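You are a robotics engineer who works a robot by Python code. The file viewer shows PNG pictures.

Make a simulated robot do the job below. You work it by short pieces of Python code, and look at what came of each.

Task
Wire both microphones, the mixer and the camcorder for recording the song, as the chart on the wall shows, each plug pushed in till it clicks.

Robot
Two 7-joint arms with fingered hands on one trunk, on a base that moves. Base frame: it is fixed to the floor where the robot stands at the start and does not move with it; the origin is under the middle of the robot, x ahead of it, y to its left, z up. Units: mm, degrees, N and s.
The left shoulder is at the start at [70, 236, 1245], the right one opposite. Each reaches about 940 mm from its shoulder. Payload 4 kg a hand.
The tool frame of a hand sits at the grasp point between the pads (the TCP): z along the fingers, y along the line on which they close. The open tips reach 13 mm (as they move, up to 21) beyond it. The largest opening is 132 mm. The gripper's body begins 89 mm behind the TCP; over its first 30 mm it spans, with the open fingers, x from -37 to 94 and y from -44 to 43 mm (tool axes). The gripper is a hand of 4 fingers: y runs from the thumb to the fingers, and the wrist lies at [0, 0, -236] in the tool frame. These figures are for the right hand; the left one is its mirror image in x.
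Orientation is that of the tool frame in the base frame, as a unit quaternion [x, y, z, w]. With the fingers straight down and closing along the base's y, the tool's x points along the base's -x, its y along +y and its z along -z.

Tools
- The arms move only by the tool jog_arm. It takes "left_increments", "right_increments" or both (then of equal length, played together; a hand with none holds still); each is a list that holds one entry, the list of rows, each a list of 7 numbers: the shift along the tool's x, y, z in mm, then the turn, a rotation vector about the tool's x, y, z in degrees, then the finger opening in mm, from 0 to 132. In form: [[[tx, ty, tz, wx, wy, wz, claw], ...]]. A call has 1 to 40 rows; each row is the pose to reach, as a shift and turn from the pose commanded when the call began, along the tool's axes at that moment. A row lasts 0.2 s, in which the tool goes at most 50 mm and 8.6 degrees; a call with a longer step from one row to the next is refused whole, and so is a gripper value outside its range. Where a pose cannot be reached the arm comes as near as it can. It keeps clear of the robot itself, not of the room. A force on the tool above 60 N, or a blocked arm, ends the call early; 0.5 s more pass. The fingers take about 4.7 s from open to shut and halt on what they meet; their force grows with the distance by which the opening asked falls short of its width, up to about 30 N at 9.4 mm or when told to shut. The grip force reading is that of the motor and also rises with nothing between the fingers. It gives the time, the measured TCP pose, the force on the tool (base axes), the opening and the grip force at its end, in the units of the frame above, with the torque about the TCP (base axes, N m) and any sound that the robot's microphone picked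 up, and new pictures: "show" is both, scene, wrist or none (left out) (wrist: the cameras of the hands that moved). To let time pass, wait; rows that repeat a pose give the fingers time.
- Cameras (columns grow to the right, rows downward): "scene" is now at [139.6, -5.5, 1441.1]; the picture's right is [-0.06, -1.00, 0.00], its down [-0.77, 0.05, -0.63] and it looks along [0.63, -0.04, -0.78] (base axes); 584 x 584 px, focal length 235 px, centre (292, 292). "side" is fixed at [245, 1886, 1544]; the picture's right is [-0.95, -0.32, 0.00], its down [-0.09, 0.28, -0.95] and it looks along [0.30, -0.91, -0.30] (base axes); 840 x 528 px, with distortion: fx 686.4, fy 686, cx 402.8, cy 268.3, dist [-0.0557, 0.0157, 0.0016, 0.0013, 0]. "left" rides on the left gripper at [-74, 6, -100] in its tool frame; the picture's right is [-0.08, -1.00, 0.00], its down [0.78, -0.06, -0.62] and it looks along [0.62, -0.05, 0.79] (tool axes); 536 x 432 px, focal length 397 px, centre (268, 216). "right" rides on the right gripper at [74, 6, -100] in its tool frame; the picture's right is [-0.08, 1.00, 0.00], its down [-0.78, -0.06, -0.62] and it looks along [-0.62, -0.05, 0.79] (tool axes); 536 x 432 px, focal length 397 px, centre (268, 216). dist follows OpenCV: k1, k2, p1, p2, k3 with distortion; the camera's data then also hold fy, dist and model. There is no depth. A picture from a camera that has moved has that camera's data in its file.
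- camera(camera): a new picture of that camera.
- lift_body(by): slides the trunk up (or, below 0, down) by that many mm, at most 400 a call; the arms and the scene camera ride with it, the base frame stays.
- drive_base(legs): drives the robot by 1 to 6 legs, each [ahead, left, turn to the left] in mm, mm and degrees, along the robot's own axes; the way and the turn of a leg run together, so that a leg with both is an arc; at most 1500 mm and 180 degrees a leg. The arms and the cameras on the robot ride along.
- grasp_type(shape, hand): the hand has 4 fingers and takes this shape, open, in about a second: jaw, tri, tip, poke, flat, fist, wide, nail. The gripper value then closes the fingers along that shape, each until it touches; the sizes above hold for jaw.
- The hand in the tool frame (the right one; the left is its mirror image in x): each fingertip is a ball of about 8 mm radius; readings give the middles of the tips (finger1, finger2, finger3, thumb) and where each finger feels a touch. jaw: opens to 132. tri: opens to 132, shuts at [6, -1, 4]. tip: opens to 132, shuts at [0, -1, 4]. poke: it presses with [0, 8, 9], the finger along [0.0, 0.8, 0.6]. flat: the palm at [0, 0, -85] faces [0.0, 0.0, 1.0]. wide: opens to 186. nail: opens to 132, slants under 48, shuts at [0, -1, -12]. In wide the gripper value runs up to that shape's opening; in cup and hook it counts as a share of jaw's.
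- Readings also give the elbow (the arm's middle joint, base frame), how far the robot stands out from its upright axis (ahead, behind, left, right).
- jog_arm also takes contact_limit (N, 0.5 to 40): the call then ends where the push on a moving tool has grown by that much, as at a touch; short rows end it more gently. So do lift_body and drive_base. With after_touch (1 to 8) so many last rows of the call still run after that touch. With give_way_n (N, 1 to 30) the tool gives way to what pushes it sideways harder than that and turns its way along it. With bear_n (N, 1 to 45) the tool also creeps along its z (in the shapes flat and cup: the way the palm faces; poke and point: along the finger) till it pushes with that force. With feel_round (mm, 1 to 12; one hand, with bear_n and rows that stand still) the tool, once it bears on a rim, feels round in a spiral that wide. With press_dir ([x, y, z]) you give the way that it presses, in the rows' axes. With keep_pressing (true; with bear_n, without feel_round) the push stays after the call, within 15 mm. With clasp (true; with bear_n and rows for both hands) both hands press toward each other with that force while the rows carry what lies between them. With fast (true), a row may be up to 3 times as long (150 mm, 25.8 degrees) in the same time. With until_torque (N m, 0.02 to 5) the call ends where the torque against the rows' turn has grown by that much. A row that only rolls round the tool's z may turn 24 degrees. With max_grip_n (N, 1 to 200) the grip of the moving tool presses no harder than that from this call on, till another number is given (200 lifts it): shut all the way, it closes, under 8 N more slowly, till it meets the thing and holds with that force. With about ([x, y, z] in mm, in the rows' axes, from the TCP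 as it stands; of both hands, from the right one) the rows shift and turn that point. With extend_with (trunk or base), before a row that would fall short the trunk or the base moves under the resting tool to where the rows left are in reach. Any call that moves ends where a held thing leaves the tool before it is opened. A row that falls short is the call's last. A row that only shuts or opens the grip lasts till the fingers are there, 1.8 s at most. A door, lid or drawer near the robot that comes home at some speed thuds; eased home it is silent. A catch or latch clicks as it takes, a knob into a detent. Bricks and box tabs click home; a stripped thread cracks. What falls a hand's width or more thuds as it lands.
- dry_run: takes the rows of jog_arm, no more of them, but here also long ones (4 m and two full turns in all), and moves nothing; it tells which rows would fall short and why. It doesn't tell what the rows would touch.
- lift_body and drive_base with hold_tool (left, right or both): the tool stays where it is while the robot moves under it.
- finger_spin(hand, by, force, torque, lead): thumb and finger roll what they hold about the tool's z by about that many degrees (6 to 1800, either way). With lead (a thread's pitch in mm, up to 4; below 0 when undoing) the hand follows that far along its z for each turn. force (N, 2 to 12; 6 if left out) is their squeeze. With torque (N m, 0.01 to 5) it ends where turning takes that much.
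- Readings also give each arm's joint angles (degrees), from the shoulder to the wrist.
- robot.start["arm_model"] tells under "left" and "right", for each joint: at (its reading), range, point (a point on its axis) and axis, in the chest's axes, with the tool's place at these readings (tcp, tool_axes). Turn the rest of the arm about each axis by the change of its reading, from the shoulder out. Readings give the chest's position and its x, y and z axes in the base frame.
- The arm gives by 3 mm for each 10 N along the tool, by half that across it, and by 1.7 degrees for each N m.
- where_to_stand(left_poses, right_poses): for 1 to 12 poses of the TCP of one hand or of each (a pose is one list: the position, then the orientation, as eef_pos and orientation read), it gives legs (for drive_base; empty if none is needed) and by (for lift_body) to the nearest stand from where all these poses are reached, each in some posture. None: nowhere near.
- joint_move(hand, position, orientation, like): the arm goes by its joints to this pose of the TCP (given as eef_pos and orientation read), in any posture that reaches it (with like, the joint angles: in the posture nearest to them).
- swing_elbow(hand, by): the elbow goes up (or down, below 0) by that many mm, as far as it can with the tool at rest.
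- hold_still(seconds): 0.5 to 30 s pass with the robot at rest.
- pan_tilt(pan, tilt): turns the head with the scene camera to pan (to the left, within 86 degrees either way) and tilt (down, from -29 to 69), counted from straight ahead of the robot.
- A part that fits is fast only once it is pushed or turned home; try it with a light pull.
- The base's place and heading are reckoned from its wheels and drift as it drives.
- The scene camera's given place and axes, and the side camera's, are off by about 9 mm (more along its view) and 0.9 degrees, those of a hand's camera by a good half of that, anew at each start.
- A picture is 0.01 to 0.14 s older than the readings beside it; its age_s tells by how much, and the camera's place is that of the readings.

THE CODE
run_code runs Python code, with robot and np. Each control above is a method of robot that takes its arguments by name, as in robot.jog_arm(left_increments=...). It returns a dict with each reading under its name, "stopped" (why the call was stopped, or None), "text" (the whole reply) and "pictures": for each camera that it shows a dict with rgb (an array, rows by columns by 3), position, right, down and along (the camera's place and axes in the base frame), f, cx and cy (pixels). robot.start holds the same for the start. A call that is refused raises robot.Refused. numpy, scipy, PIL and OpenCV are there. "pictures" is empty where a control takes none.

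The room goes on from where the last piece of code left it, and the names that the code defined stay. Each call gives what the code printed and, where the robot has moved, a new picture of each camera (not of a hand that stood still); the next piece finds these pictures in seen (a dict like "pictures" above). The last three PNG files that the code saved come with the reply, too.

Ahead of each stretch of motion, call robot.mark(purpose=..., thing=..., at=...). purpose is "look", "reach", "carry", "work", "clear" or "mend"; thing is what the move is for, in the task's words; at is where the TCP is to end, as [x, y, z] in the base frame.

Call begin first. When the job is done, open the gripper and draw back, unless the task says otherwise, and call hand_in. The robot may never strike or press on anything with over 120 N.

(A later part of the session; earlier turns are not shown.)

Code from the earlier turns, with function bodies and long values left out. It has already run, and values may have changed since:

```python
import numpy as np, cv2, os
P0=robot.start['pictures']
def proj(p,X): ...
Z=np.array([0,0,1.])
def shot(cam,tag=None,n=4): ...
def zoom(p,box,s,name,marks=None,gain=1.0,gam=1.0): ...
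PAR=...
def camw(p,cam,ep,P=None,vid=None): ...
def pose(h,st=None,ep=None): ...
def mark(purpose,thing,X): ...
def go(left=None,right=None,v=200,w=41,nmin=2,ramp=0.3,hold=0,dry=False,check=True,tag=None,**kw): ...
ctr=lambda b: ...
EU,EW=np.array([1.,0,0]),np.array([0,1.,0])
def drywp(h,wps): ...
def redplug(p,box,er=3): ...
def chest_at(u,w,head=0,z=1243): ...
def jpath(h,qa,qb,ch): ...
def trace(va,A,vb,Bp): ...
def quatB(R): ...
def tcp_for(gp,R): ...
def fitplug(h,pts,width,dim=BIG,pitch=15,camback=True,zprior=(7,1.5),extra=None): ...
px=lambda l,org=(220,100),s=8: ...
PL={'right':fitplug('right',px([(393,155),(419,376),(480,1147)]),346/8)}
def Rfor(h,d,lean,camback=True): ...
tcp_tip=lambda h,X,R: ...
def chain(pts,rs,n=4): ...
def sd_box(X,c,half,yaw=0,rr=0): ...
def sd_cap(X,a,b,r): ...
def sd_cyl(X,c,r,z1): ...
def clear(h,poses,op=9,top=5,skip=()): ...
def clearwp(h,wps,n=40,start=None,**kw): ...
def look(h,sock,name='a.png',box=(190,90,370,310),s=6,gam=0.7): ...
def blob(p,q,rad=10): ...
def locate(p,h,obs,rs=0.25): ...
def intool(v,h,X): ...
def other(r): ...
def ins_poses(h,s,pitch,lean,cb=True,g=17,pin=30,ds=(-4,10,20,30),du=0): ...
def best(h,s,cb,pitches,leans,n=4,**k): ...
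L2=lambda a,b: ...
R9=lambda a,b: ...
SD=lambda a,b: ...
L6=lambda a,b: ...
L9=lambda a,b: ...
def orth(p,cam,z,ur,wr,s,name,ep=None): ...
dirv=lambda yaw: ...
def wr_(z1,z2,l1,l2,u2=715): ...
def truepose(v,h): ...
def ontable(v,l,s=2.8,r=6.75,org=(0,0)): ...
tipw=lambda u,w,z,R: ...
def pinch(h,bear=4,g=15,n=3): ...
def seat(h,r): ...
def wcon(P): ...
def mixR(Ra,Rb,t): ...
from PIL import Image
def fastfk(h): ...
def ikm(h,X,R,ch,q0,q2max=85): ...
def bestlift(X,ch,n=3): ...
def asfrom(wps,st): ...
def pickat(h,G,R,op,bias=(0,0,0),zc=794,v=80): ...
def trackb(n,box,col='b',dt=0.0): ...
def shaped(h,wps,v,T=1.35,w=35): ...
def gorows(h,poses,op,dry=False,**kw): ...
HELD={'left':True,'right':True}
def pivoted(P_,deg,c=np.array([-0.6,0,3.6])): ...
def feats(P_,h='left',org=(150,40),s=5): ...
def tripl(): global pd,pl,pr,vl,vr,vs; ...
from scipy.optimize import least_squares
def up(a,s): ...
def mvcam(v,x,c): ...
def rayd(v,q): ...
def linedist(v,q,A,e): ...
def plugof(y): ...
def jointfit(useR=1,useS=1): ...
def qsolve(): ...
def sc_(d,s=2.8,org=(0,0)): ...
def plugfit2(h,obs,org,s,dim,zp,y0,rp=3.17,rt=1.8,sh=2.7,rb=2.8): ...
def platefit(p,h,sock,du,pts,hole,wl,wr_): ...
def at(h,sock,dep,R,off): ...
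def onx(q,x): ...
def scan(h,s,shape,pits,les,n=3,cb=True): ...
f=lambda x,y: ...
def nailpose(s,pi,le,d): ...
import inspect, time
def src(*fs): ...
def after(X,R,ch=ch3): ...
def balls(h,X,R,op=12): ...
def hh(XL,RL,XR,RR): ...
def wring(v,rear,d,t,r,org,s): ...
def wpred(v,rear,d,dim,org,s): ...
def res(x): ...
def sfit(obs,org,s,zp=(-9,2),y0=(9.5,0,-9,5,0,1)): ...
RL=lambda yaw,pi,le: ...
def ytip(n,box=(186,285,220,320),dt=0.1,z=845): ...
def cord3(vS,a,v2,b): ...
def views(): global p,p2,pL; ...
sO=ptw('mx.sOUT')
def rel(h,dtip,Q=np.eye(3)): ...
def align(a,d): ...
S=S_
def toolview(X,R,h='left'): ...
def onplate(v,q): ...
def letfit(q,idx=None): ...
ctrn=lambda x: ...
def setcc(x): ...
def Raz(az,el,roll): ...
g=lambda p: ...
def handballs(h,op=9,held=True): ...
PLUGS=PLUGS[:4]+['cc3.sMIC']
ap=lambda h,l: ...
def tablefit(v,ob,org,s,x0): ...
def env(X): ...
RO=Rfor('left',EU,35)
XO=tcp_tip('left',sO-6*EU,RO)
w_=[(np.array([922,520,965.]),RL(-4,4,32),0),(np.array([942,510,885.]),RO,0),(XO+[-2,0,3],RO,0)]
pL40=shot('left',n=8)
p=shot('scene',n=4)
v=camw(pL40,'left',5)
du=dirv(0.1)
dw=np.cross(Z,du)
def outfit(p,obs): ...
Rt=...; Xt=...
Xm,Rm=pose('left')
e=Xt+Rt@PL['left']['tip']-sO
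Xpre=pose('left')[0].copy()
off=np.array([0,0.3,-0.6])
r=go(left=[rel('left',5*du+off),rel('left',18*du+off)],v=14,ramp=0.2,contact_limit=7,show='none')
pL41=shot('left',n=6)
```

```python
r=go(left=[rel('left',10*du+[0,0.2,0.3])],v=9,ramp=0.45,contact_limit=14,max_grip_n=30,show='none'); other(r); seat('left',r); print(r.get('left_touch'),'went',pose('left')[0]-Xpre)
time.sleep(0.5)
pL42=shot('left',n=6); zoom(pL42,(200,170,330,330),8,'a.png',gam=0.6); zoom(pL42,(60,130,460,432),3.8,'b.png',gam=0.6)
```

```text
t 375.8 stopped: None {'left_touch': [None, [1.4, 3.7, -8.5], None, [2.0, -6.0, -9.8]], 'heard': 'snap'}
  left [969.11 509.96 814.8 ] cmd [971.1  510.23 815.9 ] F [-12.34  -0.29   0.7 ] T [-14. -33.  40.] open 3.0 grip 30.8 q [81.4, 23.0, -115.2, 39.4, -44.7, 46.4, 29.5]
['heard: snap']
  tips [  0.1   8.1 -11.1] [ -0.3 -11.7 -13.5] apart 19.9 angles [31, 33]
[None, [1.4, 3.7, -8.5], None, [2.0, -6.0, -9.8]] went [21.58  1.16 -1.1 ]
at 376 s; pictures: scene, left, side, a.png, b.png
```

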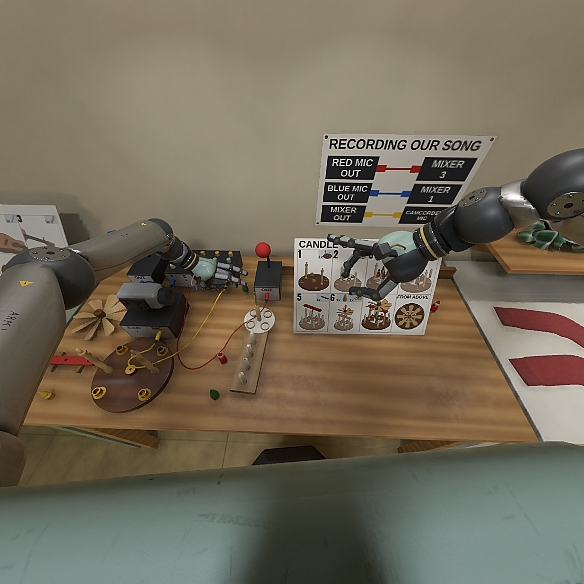

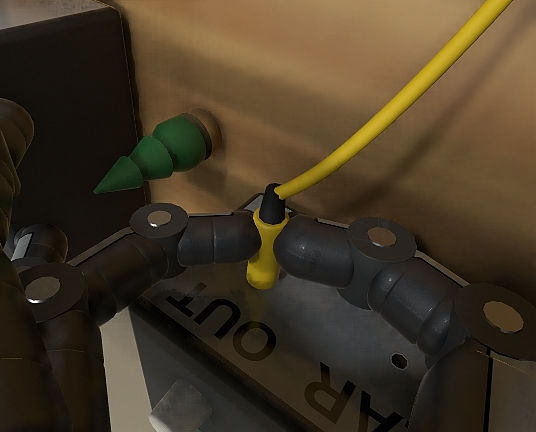

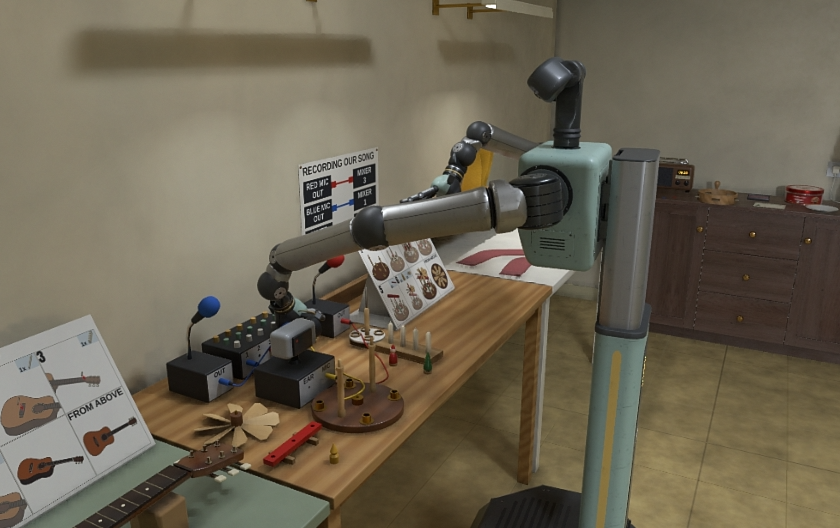

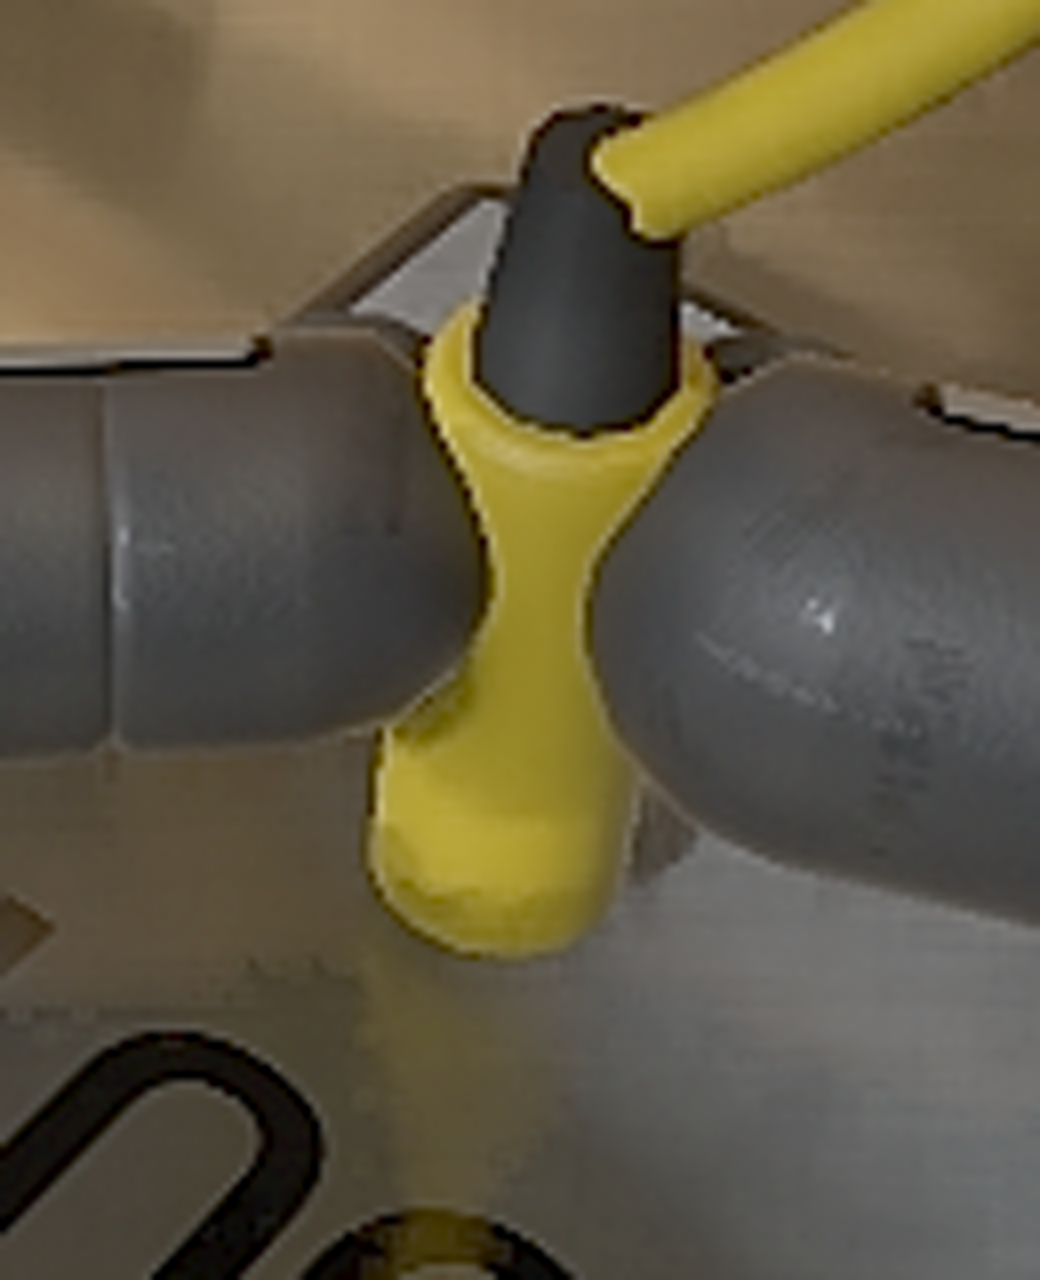

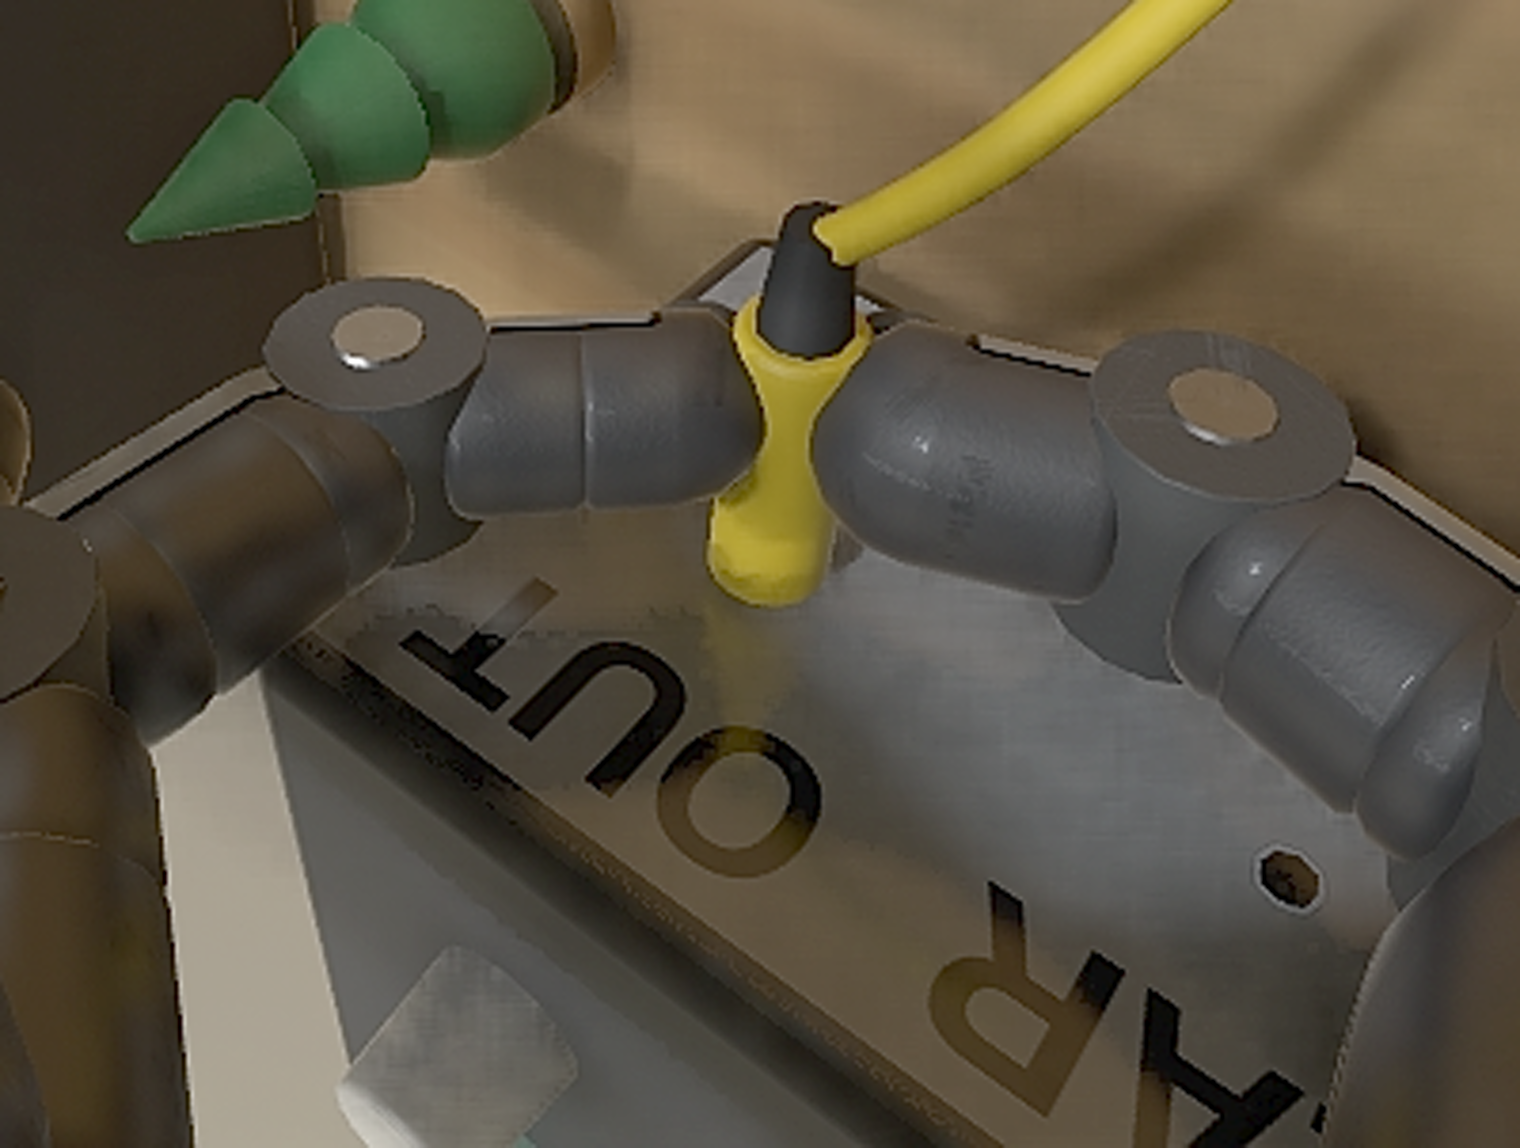

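```python
Xin=pose('left')[0].copy()
r=go(left=[rel('left',-6*du)],v=8,ramp=0.4,hold=2,contact_limit=16,show='none'); other(r); seat('left',r); print(pose('left')[0]-Xin)
pL43=shot('left',n=6)
g=lambda p:cv2.cvtColor(p['rgb'][295:400,165:300],cv2.COLOR_RGB2GRAY).astype(np.float32); g2=lambda p:cv2.cvtColor(p['rgb'][180:292,245:292],cv2.COLOR_RGB2GRAY).astype(np.float32)
print(cv2.phaseCorrelate(g(pL42),g(pL43)),cv2.phaseCorrelate(g2(pL42),g2(pL43))); zoom(pL43,(200,170,330,330),8,'a.png',gam=0.6)
```

```text
t 378.1 stopped: None {'left_touch': [None, [1.1, 3.9, -8.6], None, [1.4, -6.2, -10.0]]}
  left [968.55 510.27 815.2 ] cmd [965.1  510.22 815.9 ] F [ 0.62  0.09 -0.12] T [-33.  14. -50.] open 2.4 grip 29.7 q [81.6, 24.4, -114.1, 41.7, -44.9, 44.8, 29.4]
[]
  tips [  0.1   8.1 -11.1] [ -0.3 -11.7 -13.5] apart 19.9 angles [31, 32]
[-0.56  0.32  0.4 ]
((0.832023709418948, -0.13649941087688688), 0.938026438688218) ((-0.17851573204431048, 0.7643587962989145), 0.9226052678293652)
at 378 s; pictures: scene, side, a.png
```

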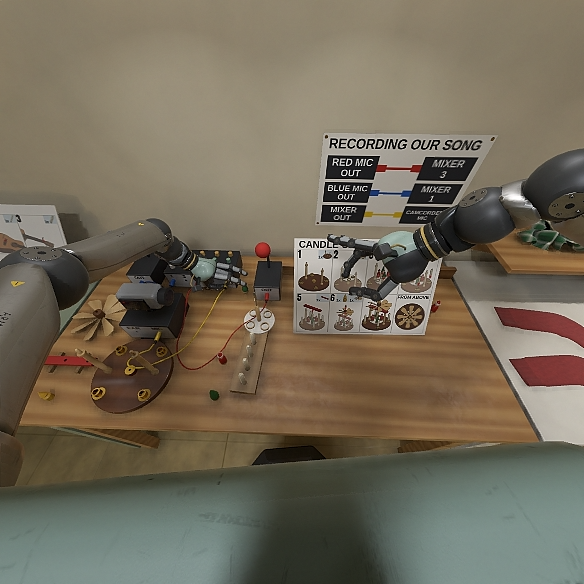

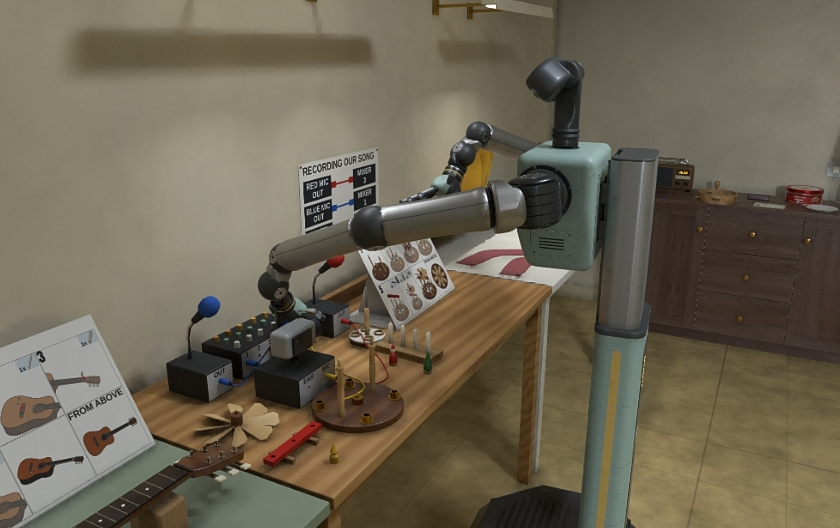

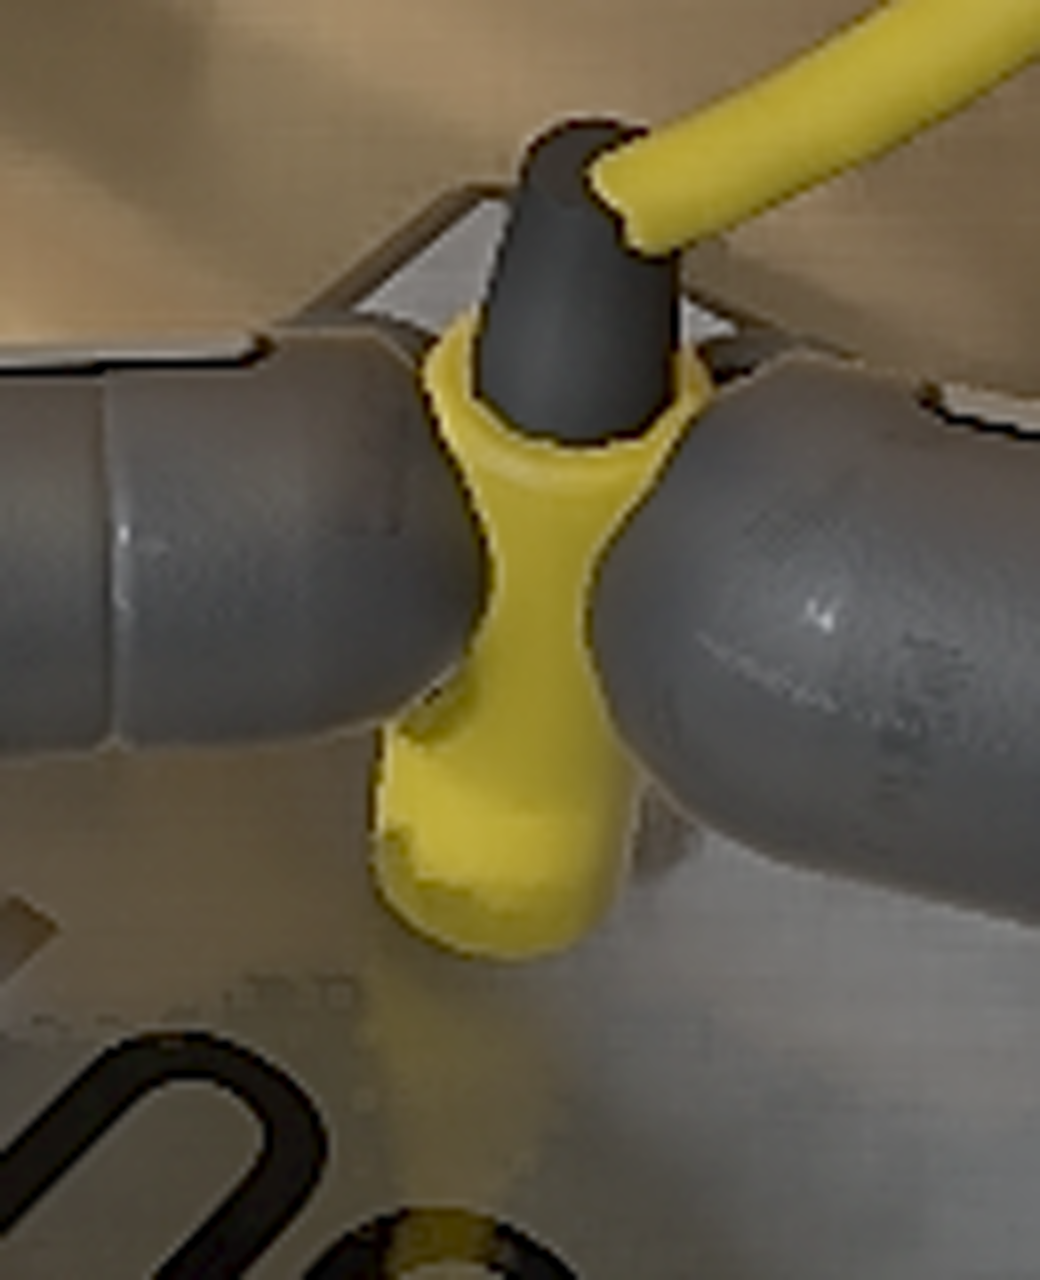

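```python
r=go(left=[rel('left',-1.2*du)],v=10,ramp=0.4,nmin=1,hold=2,show='none'); other(r); print(pose('left')[0]-Xin)
pL44=shot('left',n=6); print(cv2.phaseCorrelate(g(pL42),g(pL44)),cv2.phaseCorrelate(g2(pL43),g2(pL44)))
HELD['left']=False; PLUGS=PLUGS[:5]+['mx.sOUT']
Xo,Ro=rel('left',1.4*du)[:2]; Xm=pose('left')[0]
wX=[(Xo+[-4,10,14],Ro,18),(np.array([935,530,890.]),RL(0,6,32),18),(np.array([860,540,990.]),RL(0,8,24),60),(np.array([770,560,1050.]),RL(0,6,18),60)]
print(clear('left',[(Xm,Ro)],op=18,top=4),clearwp('left',wX[1:],start=wX[0][:2],op=30,top=4),drywp('left',wX))
```

```text
t 378.7 stopped: None {'left_touch': [None, [0.6, 4.5, -8.9], None, [0.8, -6.3, -9.2]]}
  left [966.72 511.   815.6 ] cmd [963.9  510.22 815.9 ] F [ 5.81 -0.37 -1.2 ] T [  2. 102. -10.] open 2.3 grip 30.2 q [81.7, 24.8, -113.9, 42.3, -45.0, 44.4, 29.4]
[]
[-2.39  1.04  0.8 ]
((0.967204313177561, -0.07626341024040784), 0.9491658785052097) ((-0.13042862654038956, 0.27800715091145634), 0.9540509313344956)
[(3.1, 'plug mx.sOUT', 'finger', 0), (10.9, 'mx', 'thumb', 0), (16.7, 'plug mx.s3', 'thumb', 0), (18.2, 'table', 'thumb', 0)] [(9.9, 'plug mx.s3', 'thumb', 0), (16.4, 'mx', 'thumb', 0), (17.8, 'plug mx.sOUT', 'finger', 0), (29.2, 'table', 'thumb', 0)] ['every row is in reach']
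at 379 s; pictures: scene, side
```

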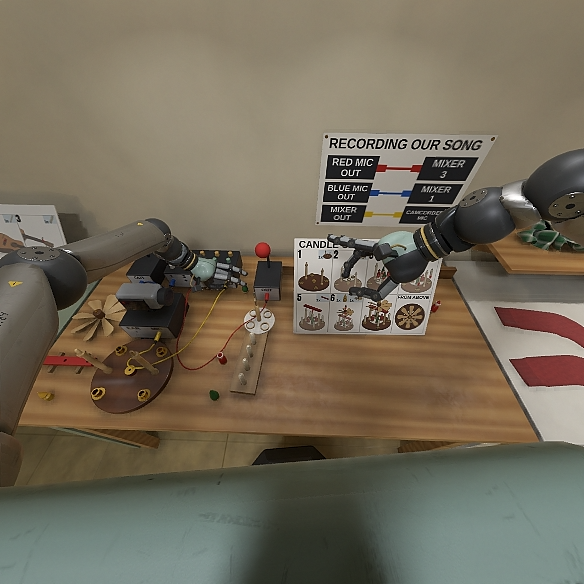

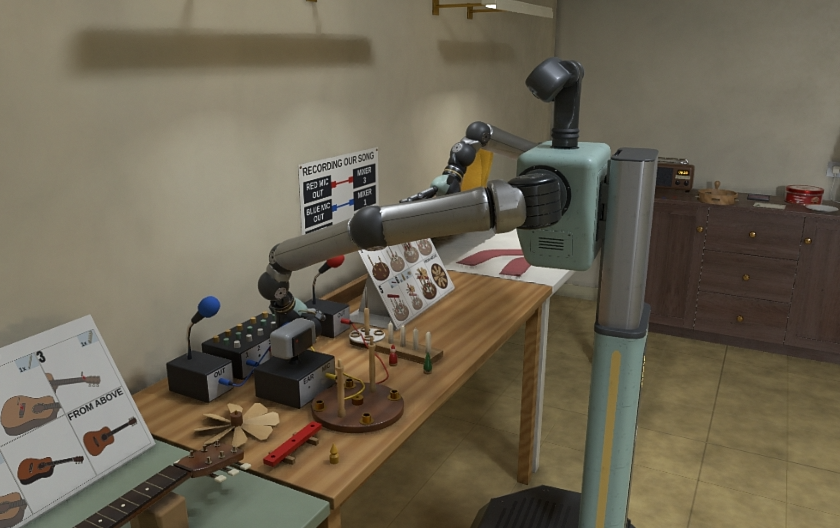

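```python
wX[0]=(Xo+[-4,8,15],Ro,18)
mark('clear','yellow lead',wX[-1][0])
r=go(left=[(Xo,Ro,18)],v=20,nmin=4,show='none'); other(r); print(r['left_fingertips'],r.get('left_touch'))
if r['left_grasp_force']<1 and r['left_gripper_width']>14:
    r=go(left=wX,v=150,ramp=0.35,show='none'); other(r)
    pF=shot('scene',n=6); zoom(pF,(60,220,320,430),6,'a.png',gam=0.8)
    pF2=shot('side',n=6); zoom(pF2,(150,240,450,470),5,'b.png',gam=0.8)
    pLF=shot('left'); zoom(pLF,(0,0,536,432),2.8,'c.png',gam=0.7)
```

```text
t 381.6 stopped: None {}
  left [967.01 509.12 815.6 ] cmd [965.3  510.22 815.9 ] F [ 0.47 -0.93  0.7 ] T [ -8. -12.  10.] open 18.4 grip 0.1 q [81.7, 24.9, -113.7, 42.5, -45.1, 44.2, 29.4]
[]
[[-23.1, 102.5, -12.1], [-0.1, 17.0, -10.6], [22.7, 102.6, -12.7], [0.1, -19.3, -12.2]] None
t 385.6 stopped: None {}
  left [ 771.12  558.97 1050.4 ] cmd [ 770.  560. 1050.] F [-0.45  0.83 -0.5 ] T [ -4.  20. -10.] open 60.3 grip 0.0 q [117.5, 61.2, -107.2, 111.8, -73.9, 22.5, 49.7]
[]
at 386 s; pictures: scene, left, side, a.png, b.png, c.png
```

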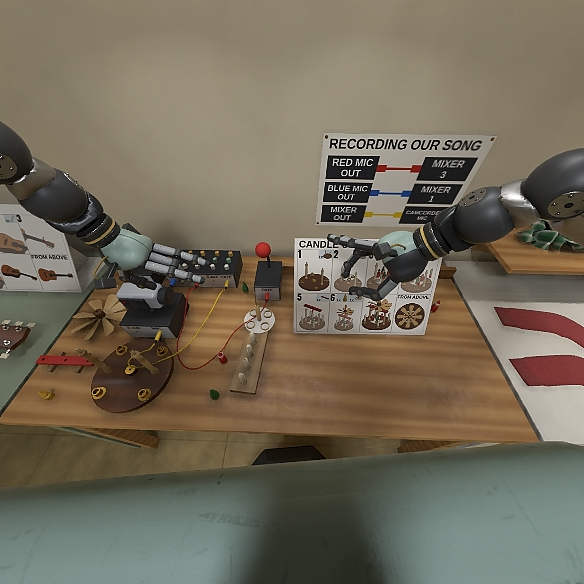

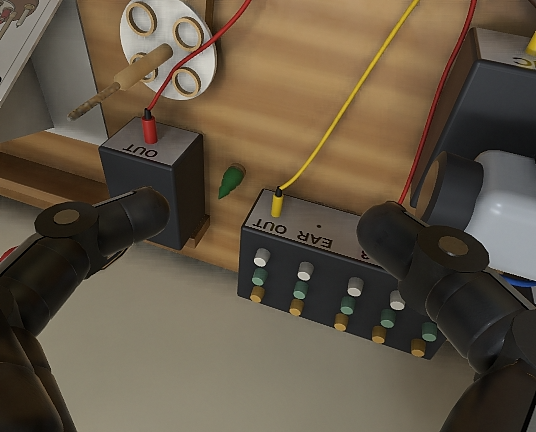

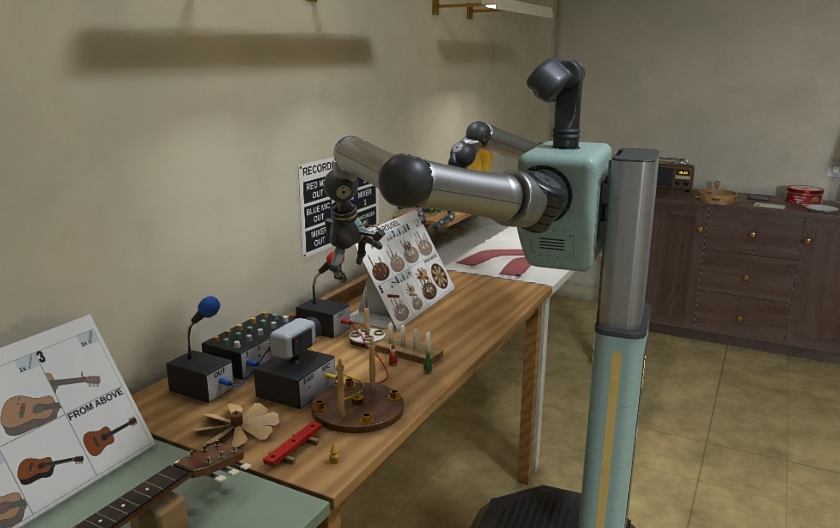

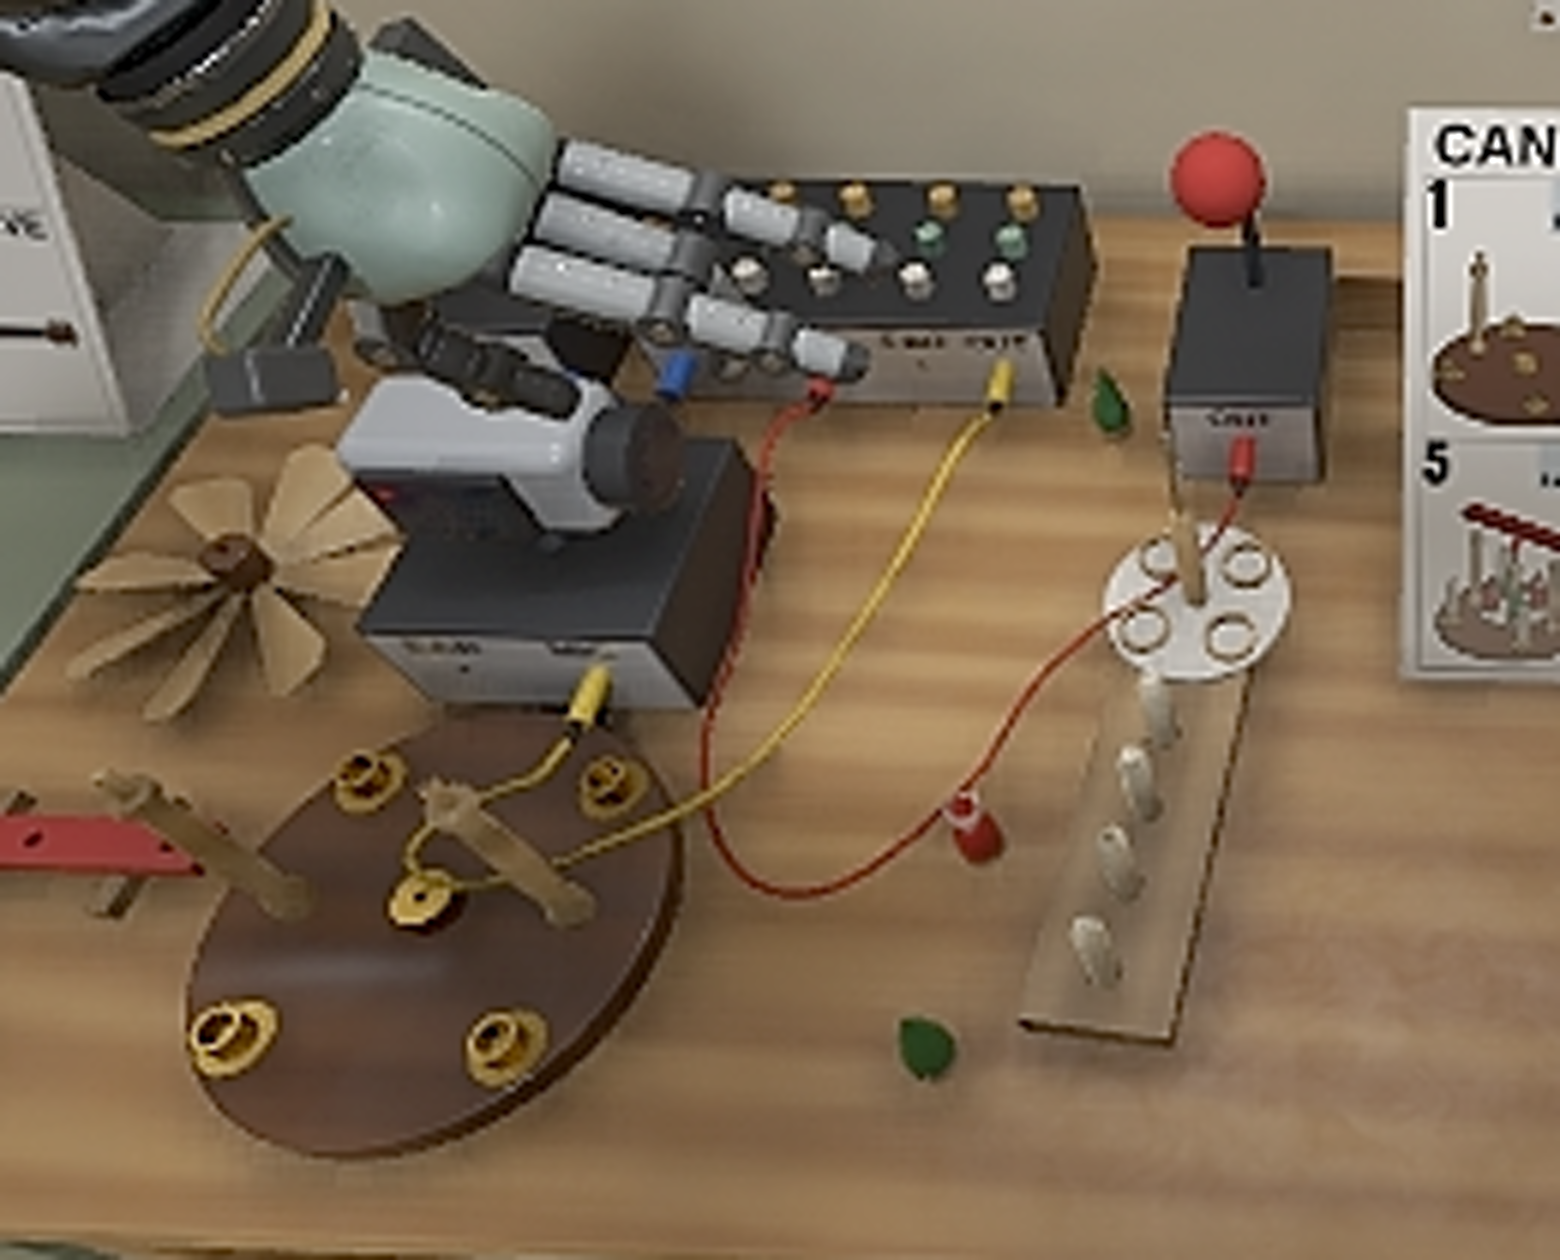

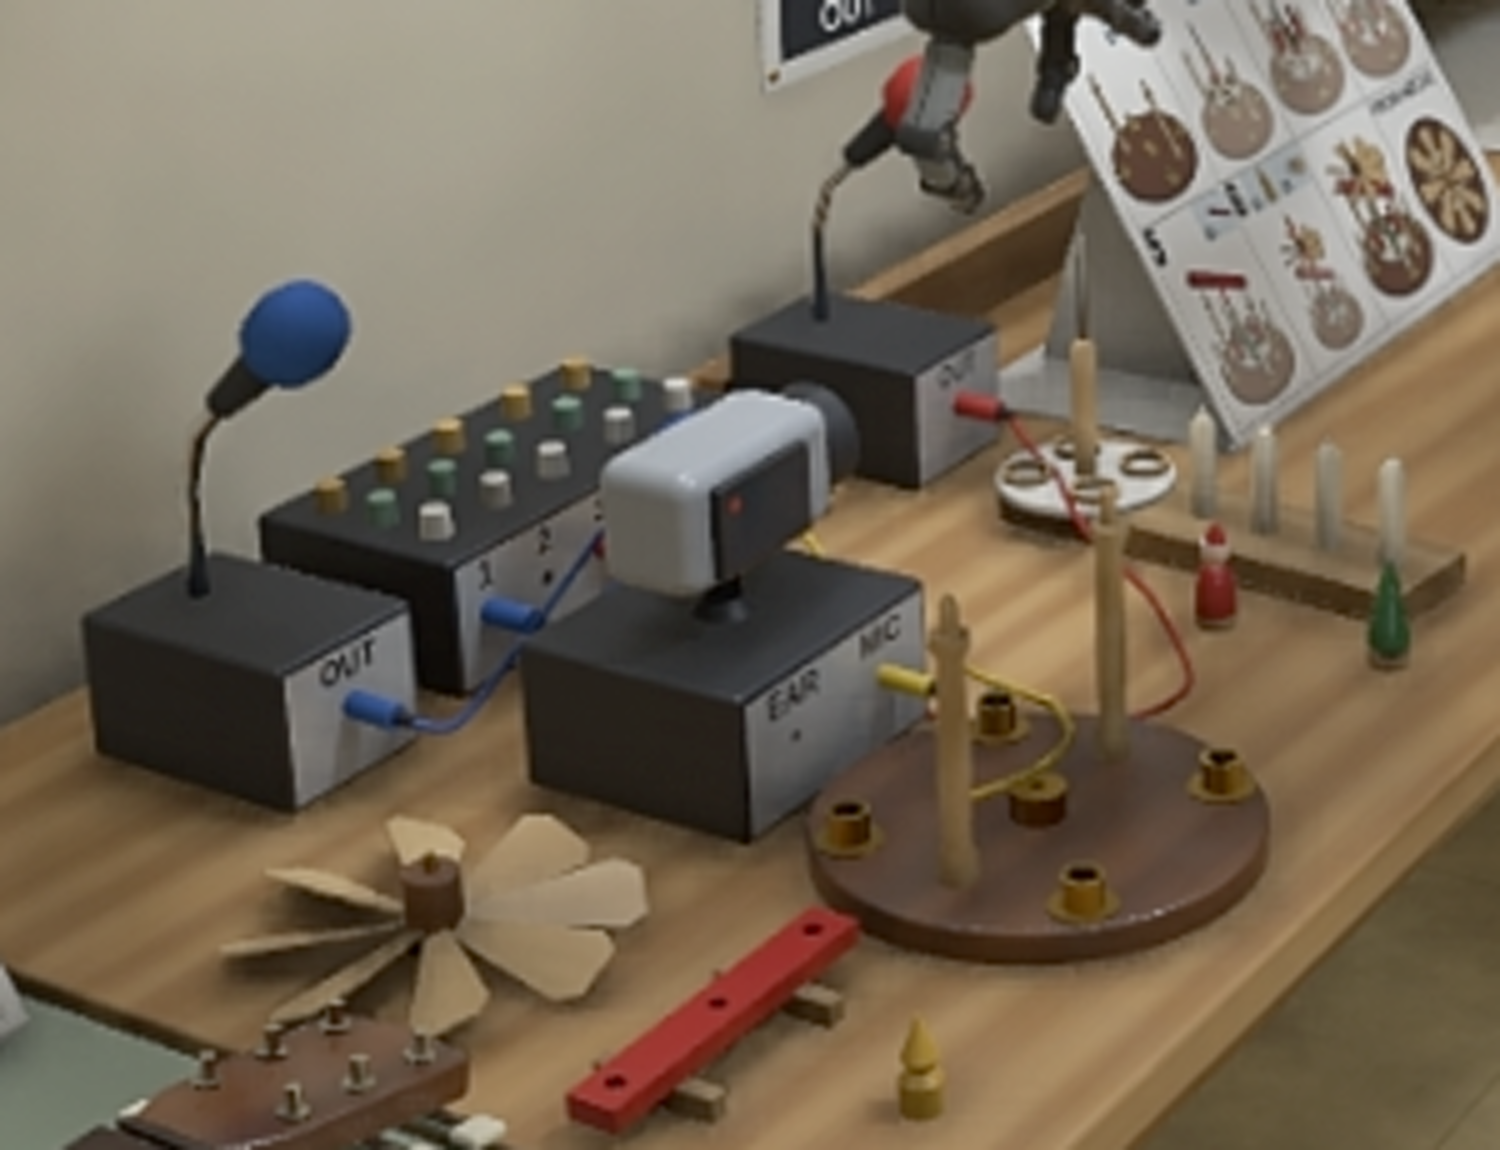

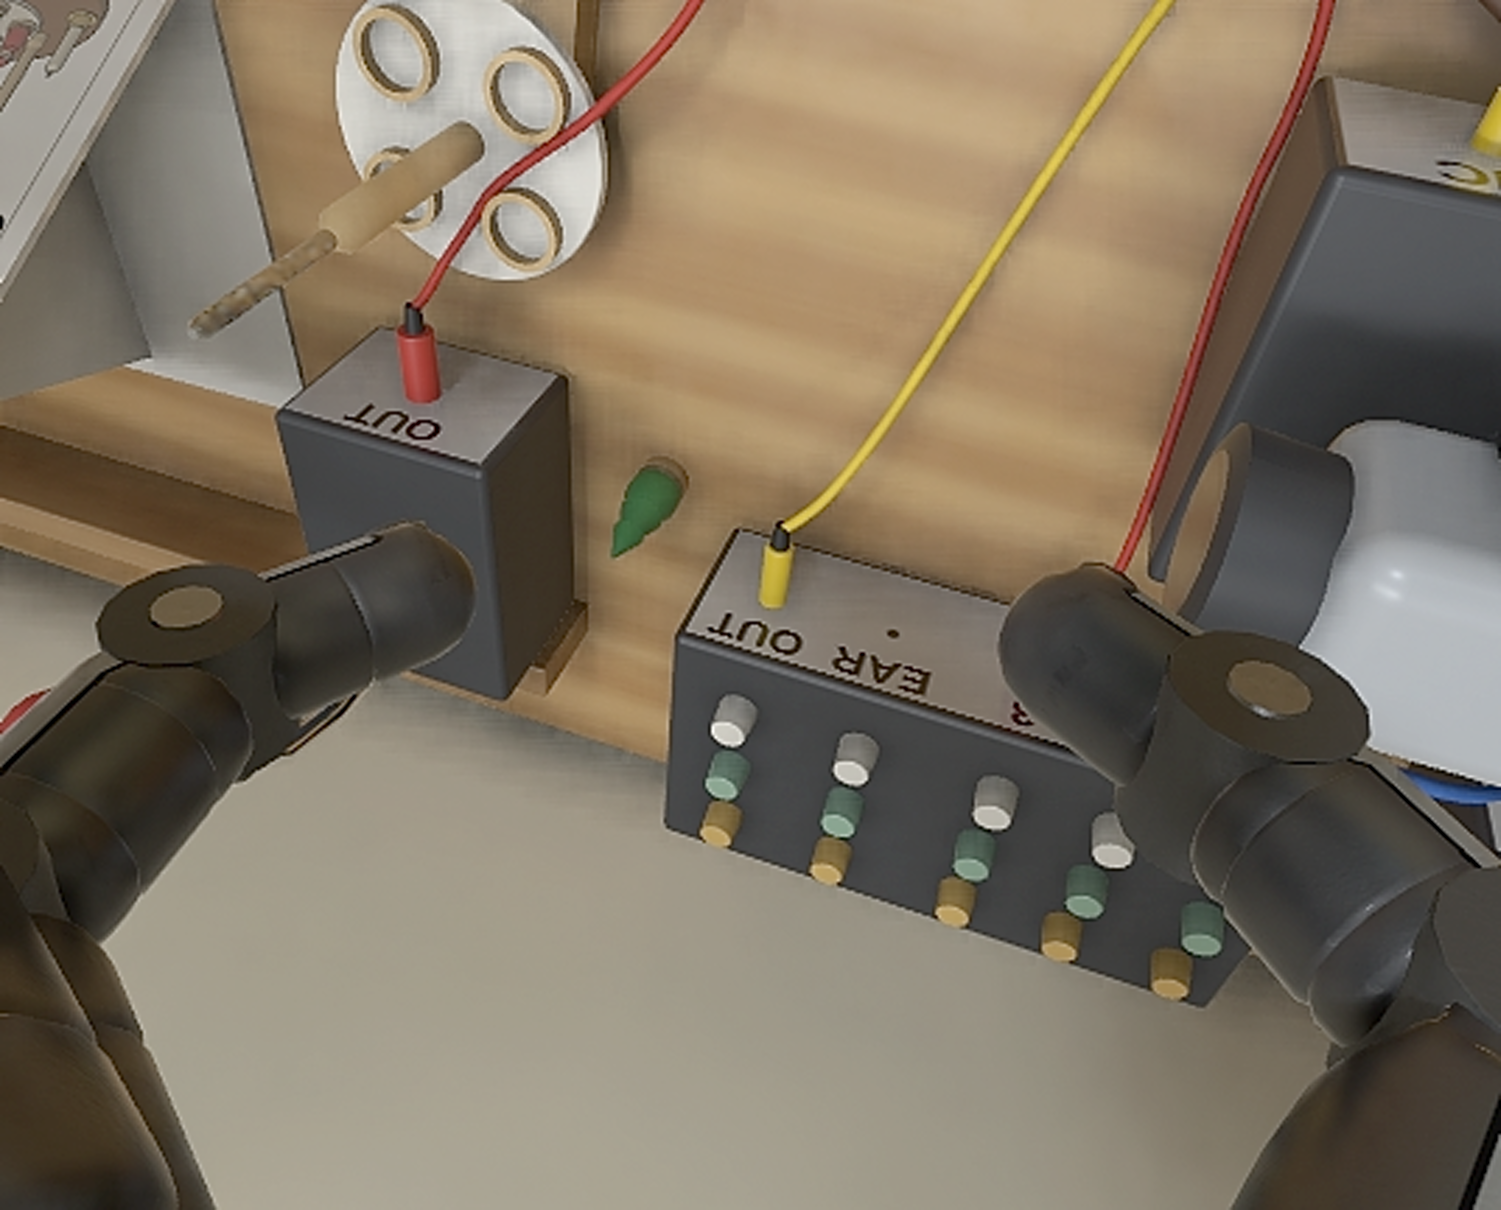

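```python
a=P0['side']['rgb'][200:480,130:480]; b=pF2['rgb'][200:480,130:480]
Image.fromarray(np.hstack([up(a,2.4),up(b,2.4)])).save('a.png')
ga=cv2.cvtColor(a,cv2.COLOR_RGB2GRAY); gb=cv2.cvtColor(b,cv2.COLOR_RGB2GRAY); Image.fromarray(up(np.clip(np.stack([ga,gb,gb],2)*1.4,0,255).astype(np.uint8),4)).save('b.png')
print('camcorder from its first place',ctr('cc3')-ctr('cc'),np.linalg.norm(ctr('cc3')-ctr('cc')),PAR['cc3'][2]-PAR['cc'][2])
print(clear('left',[pose('left')],op=60,top=2),clear('right',[pose('right')],op=20,top=2),S['left_gripper_width'],S['right_gripper_width'])
```

```text
camcorder from its first place [-29.91  28.22   0.  ] 41.12410829166322 1.6525300011757997
[(109.1, 'cambody', 'thumb', 0), (113.2, 'lens', 'thumb', 0)] [(123.4, 'sign', 'side-1', 0), (220.6, 'rmball', 'side+1', 0)] 60.3 20.0
at 386 s; pictures: a.png, b.png
```

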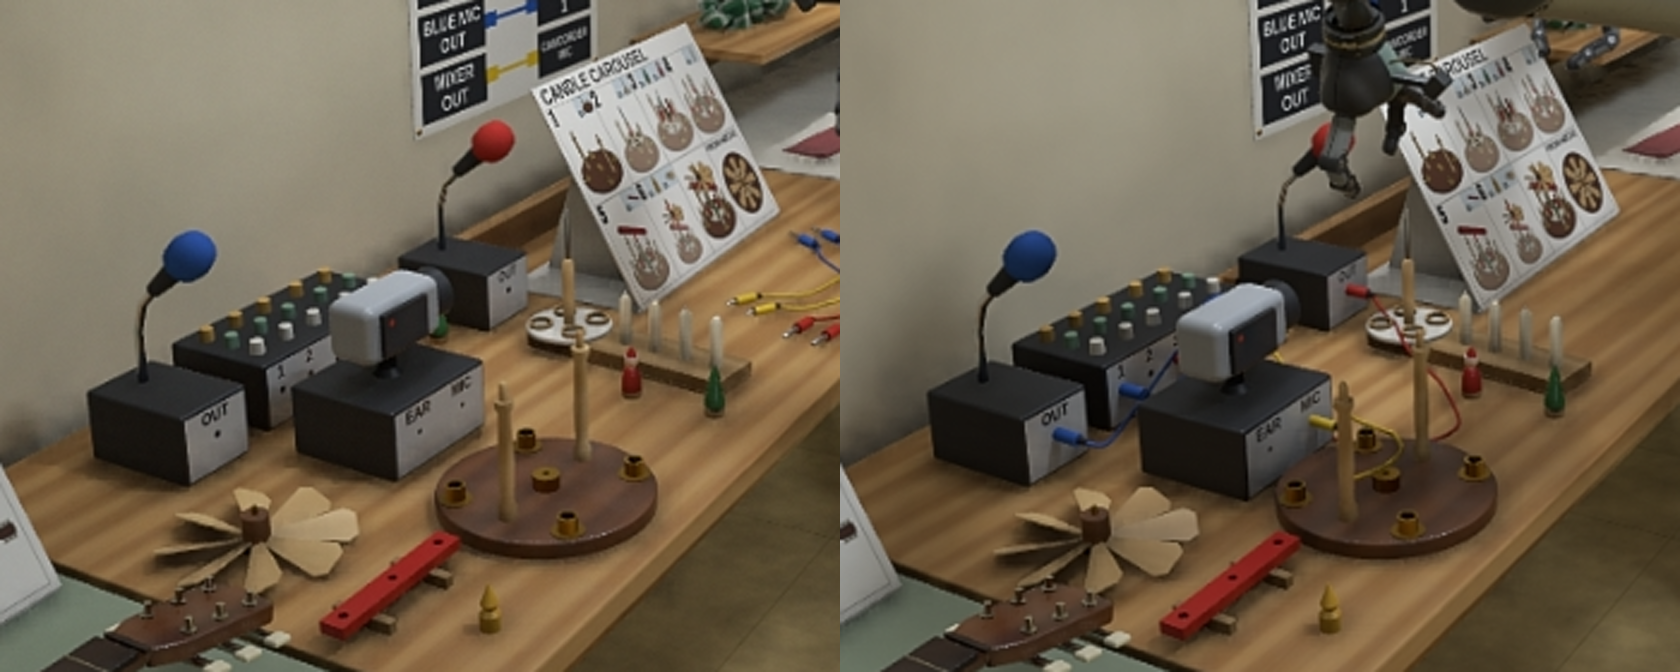

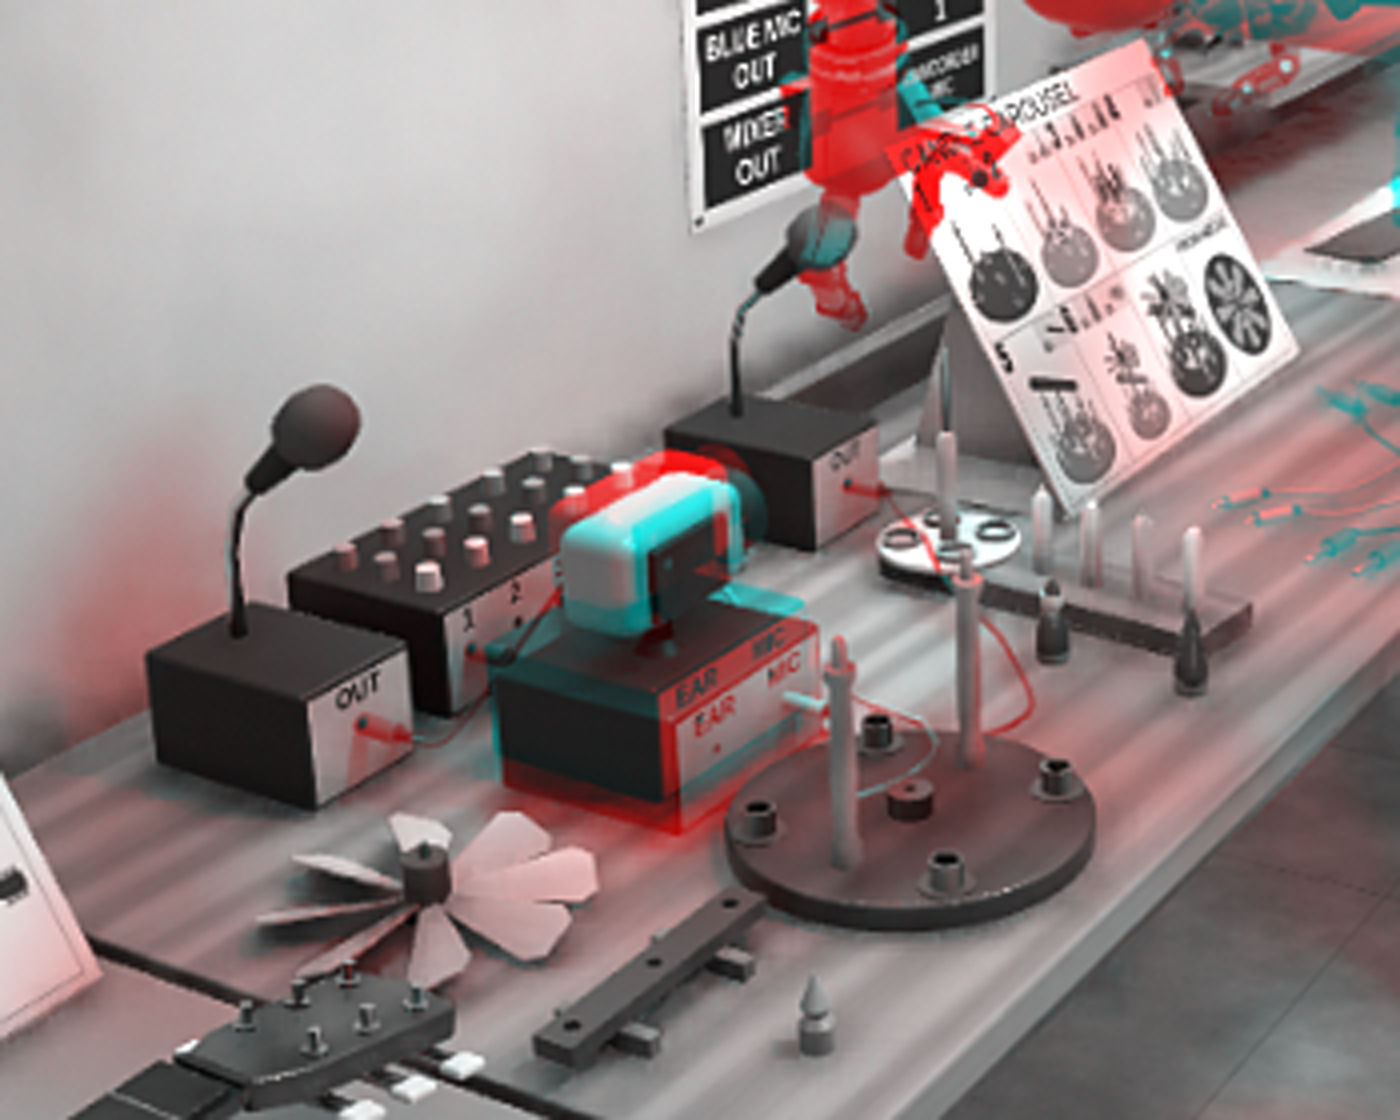

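Request:
hand_in()

```text
Handed in.
```

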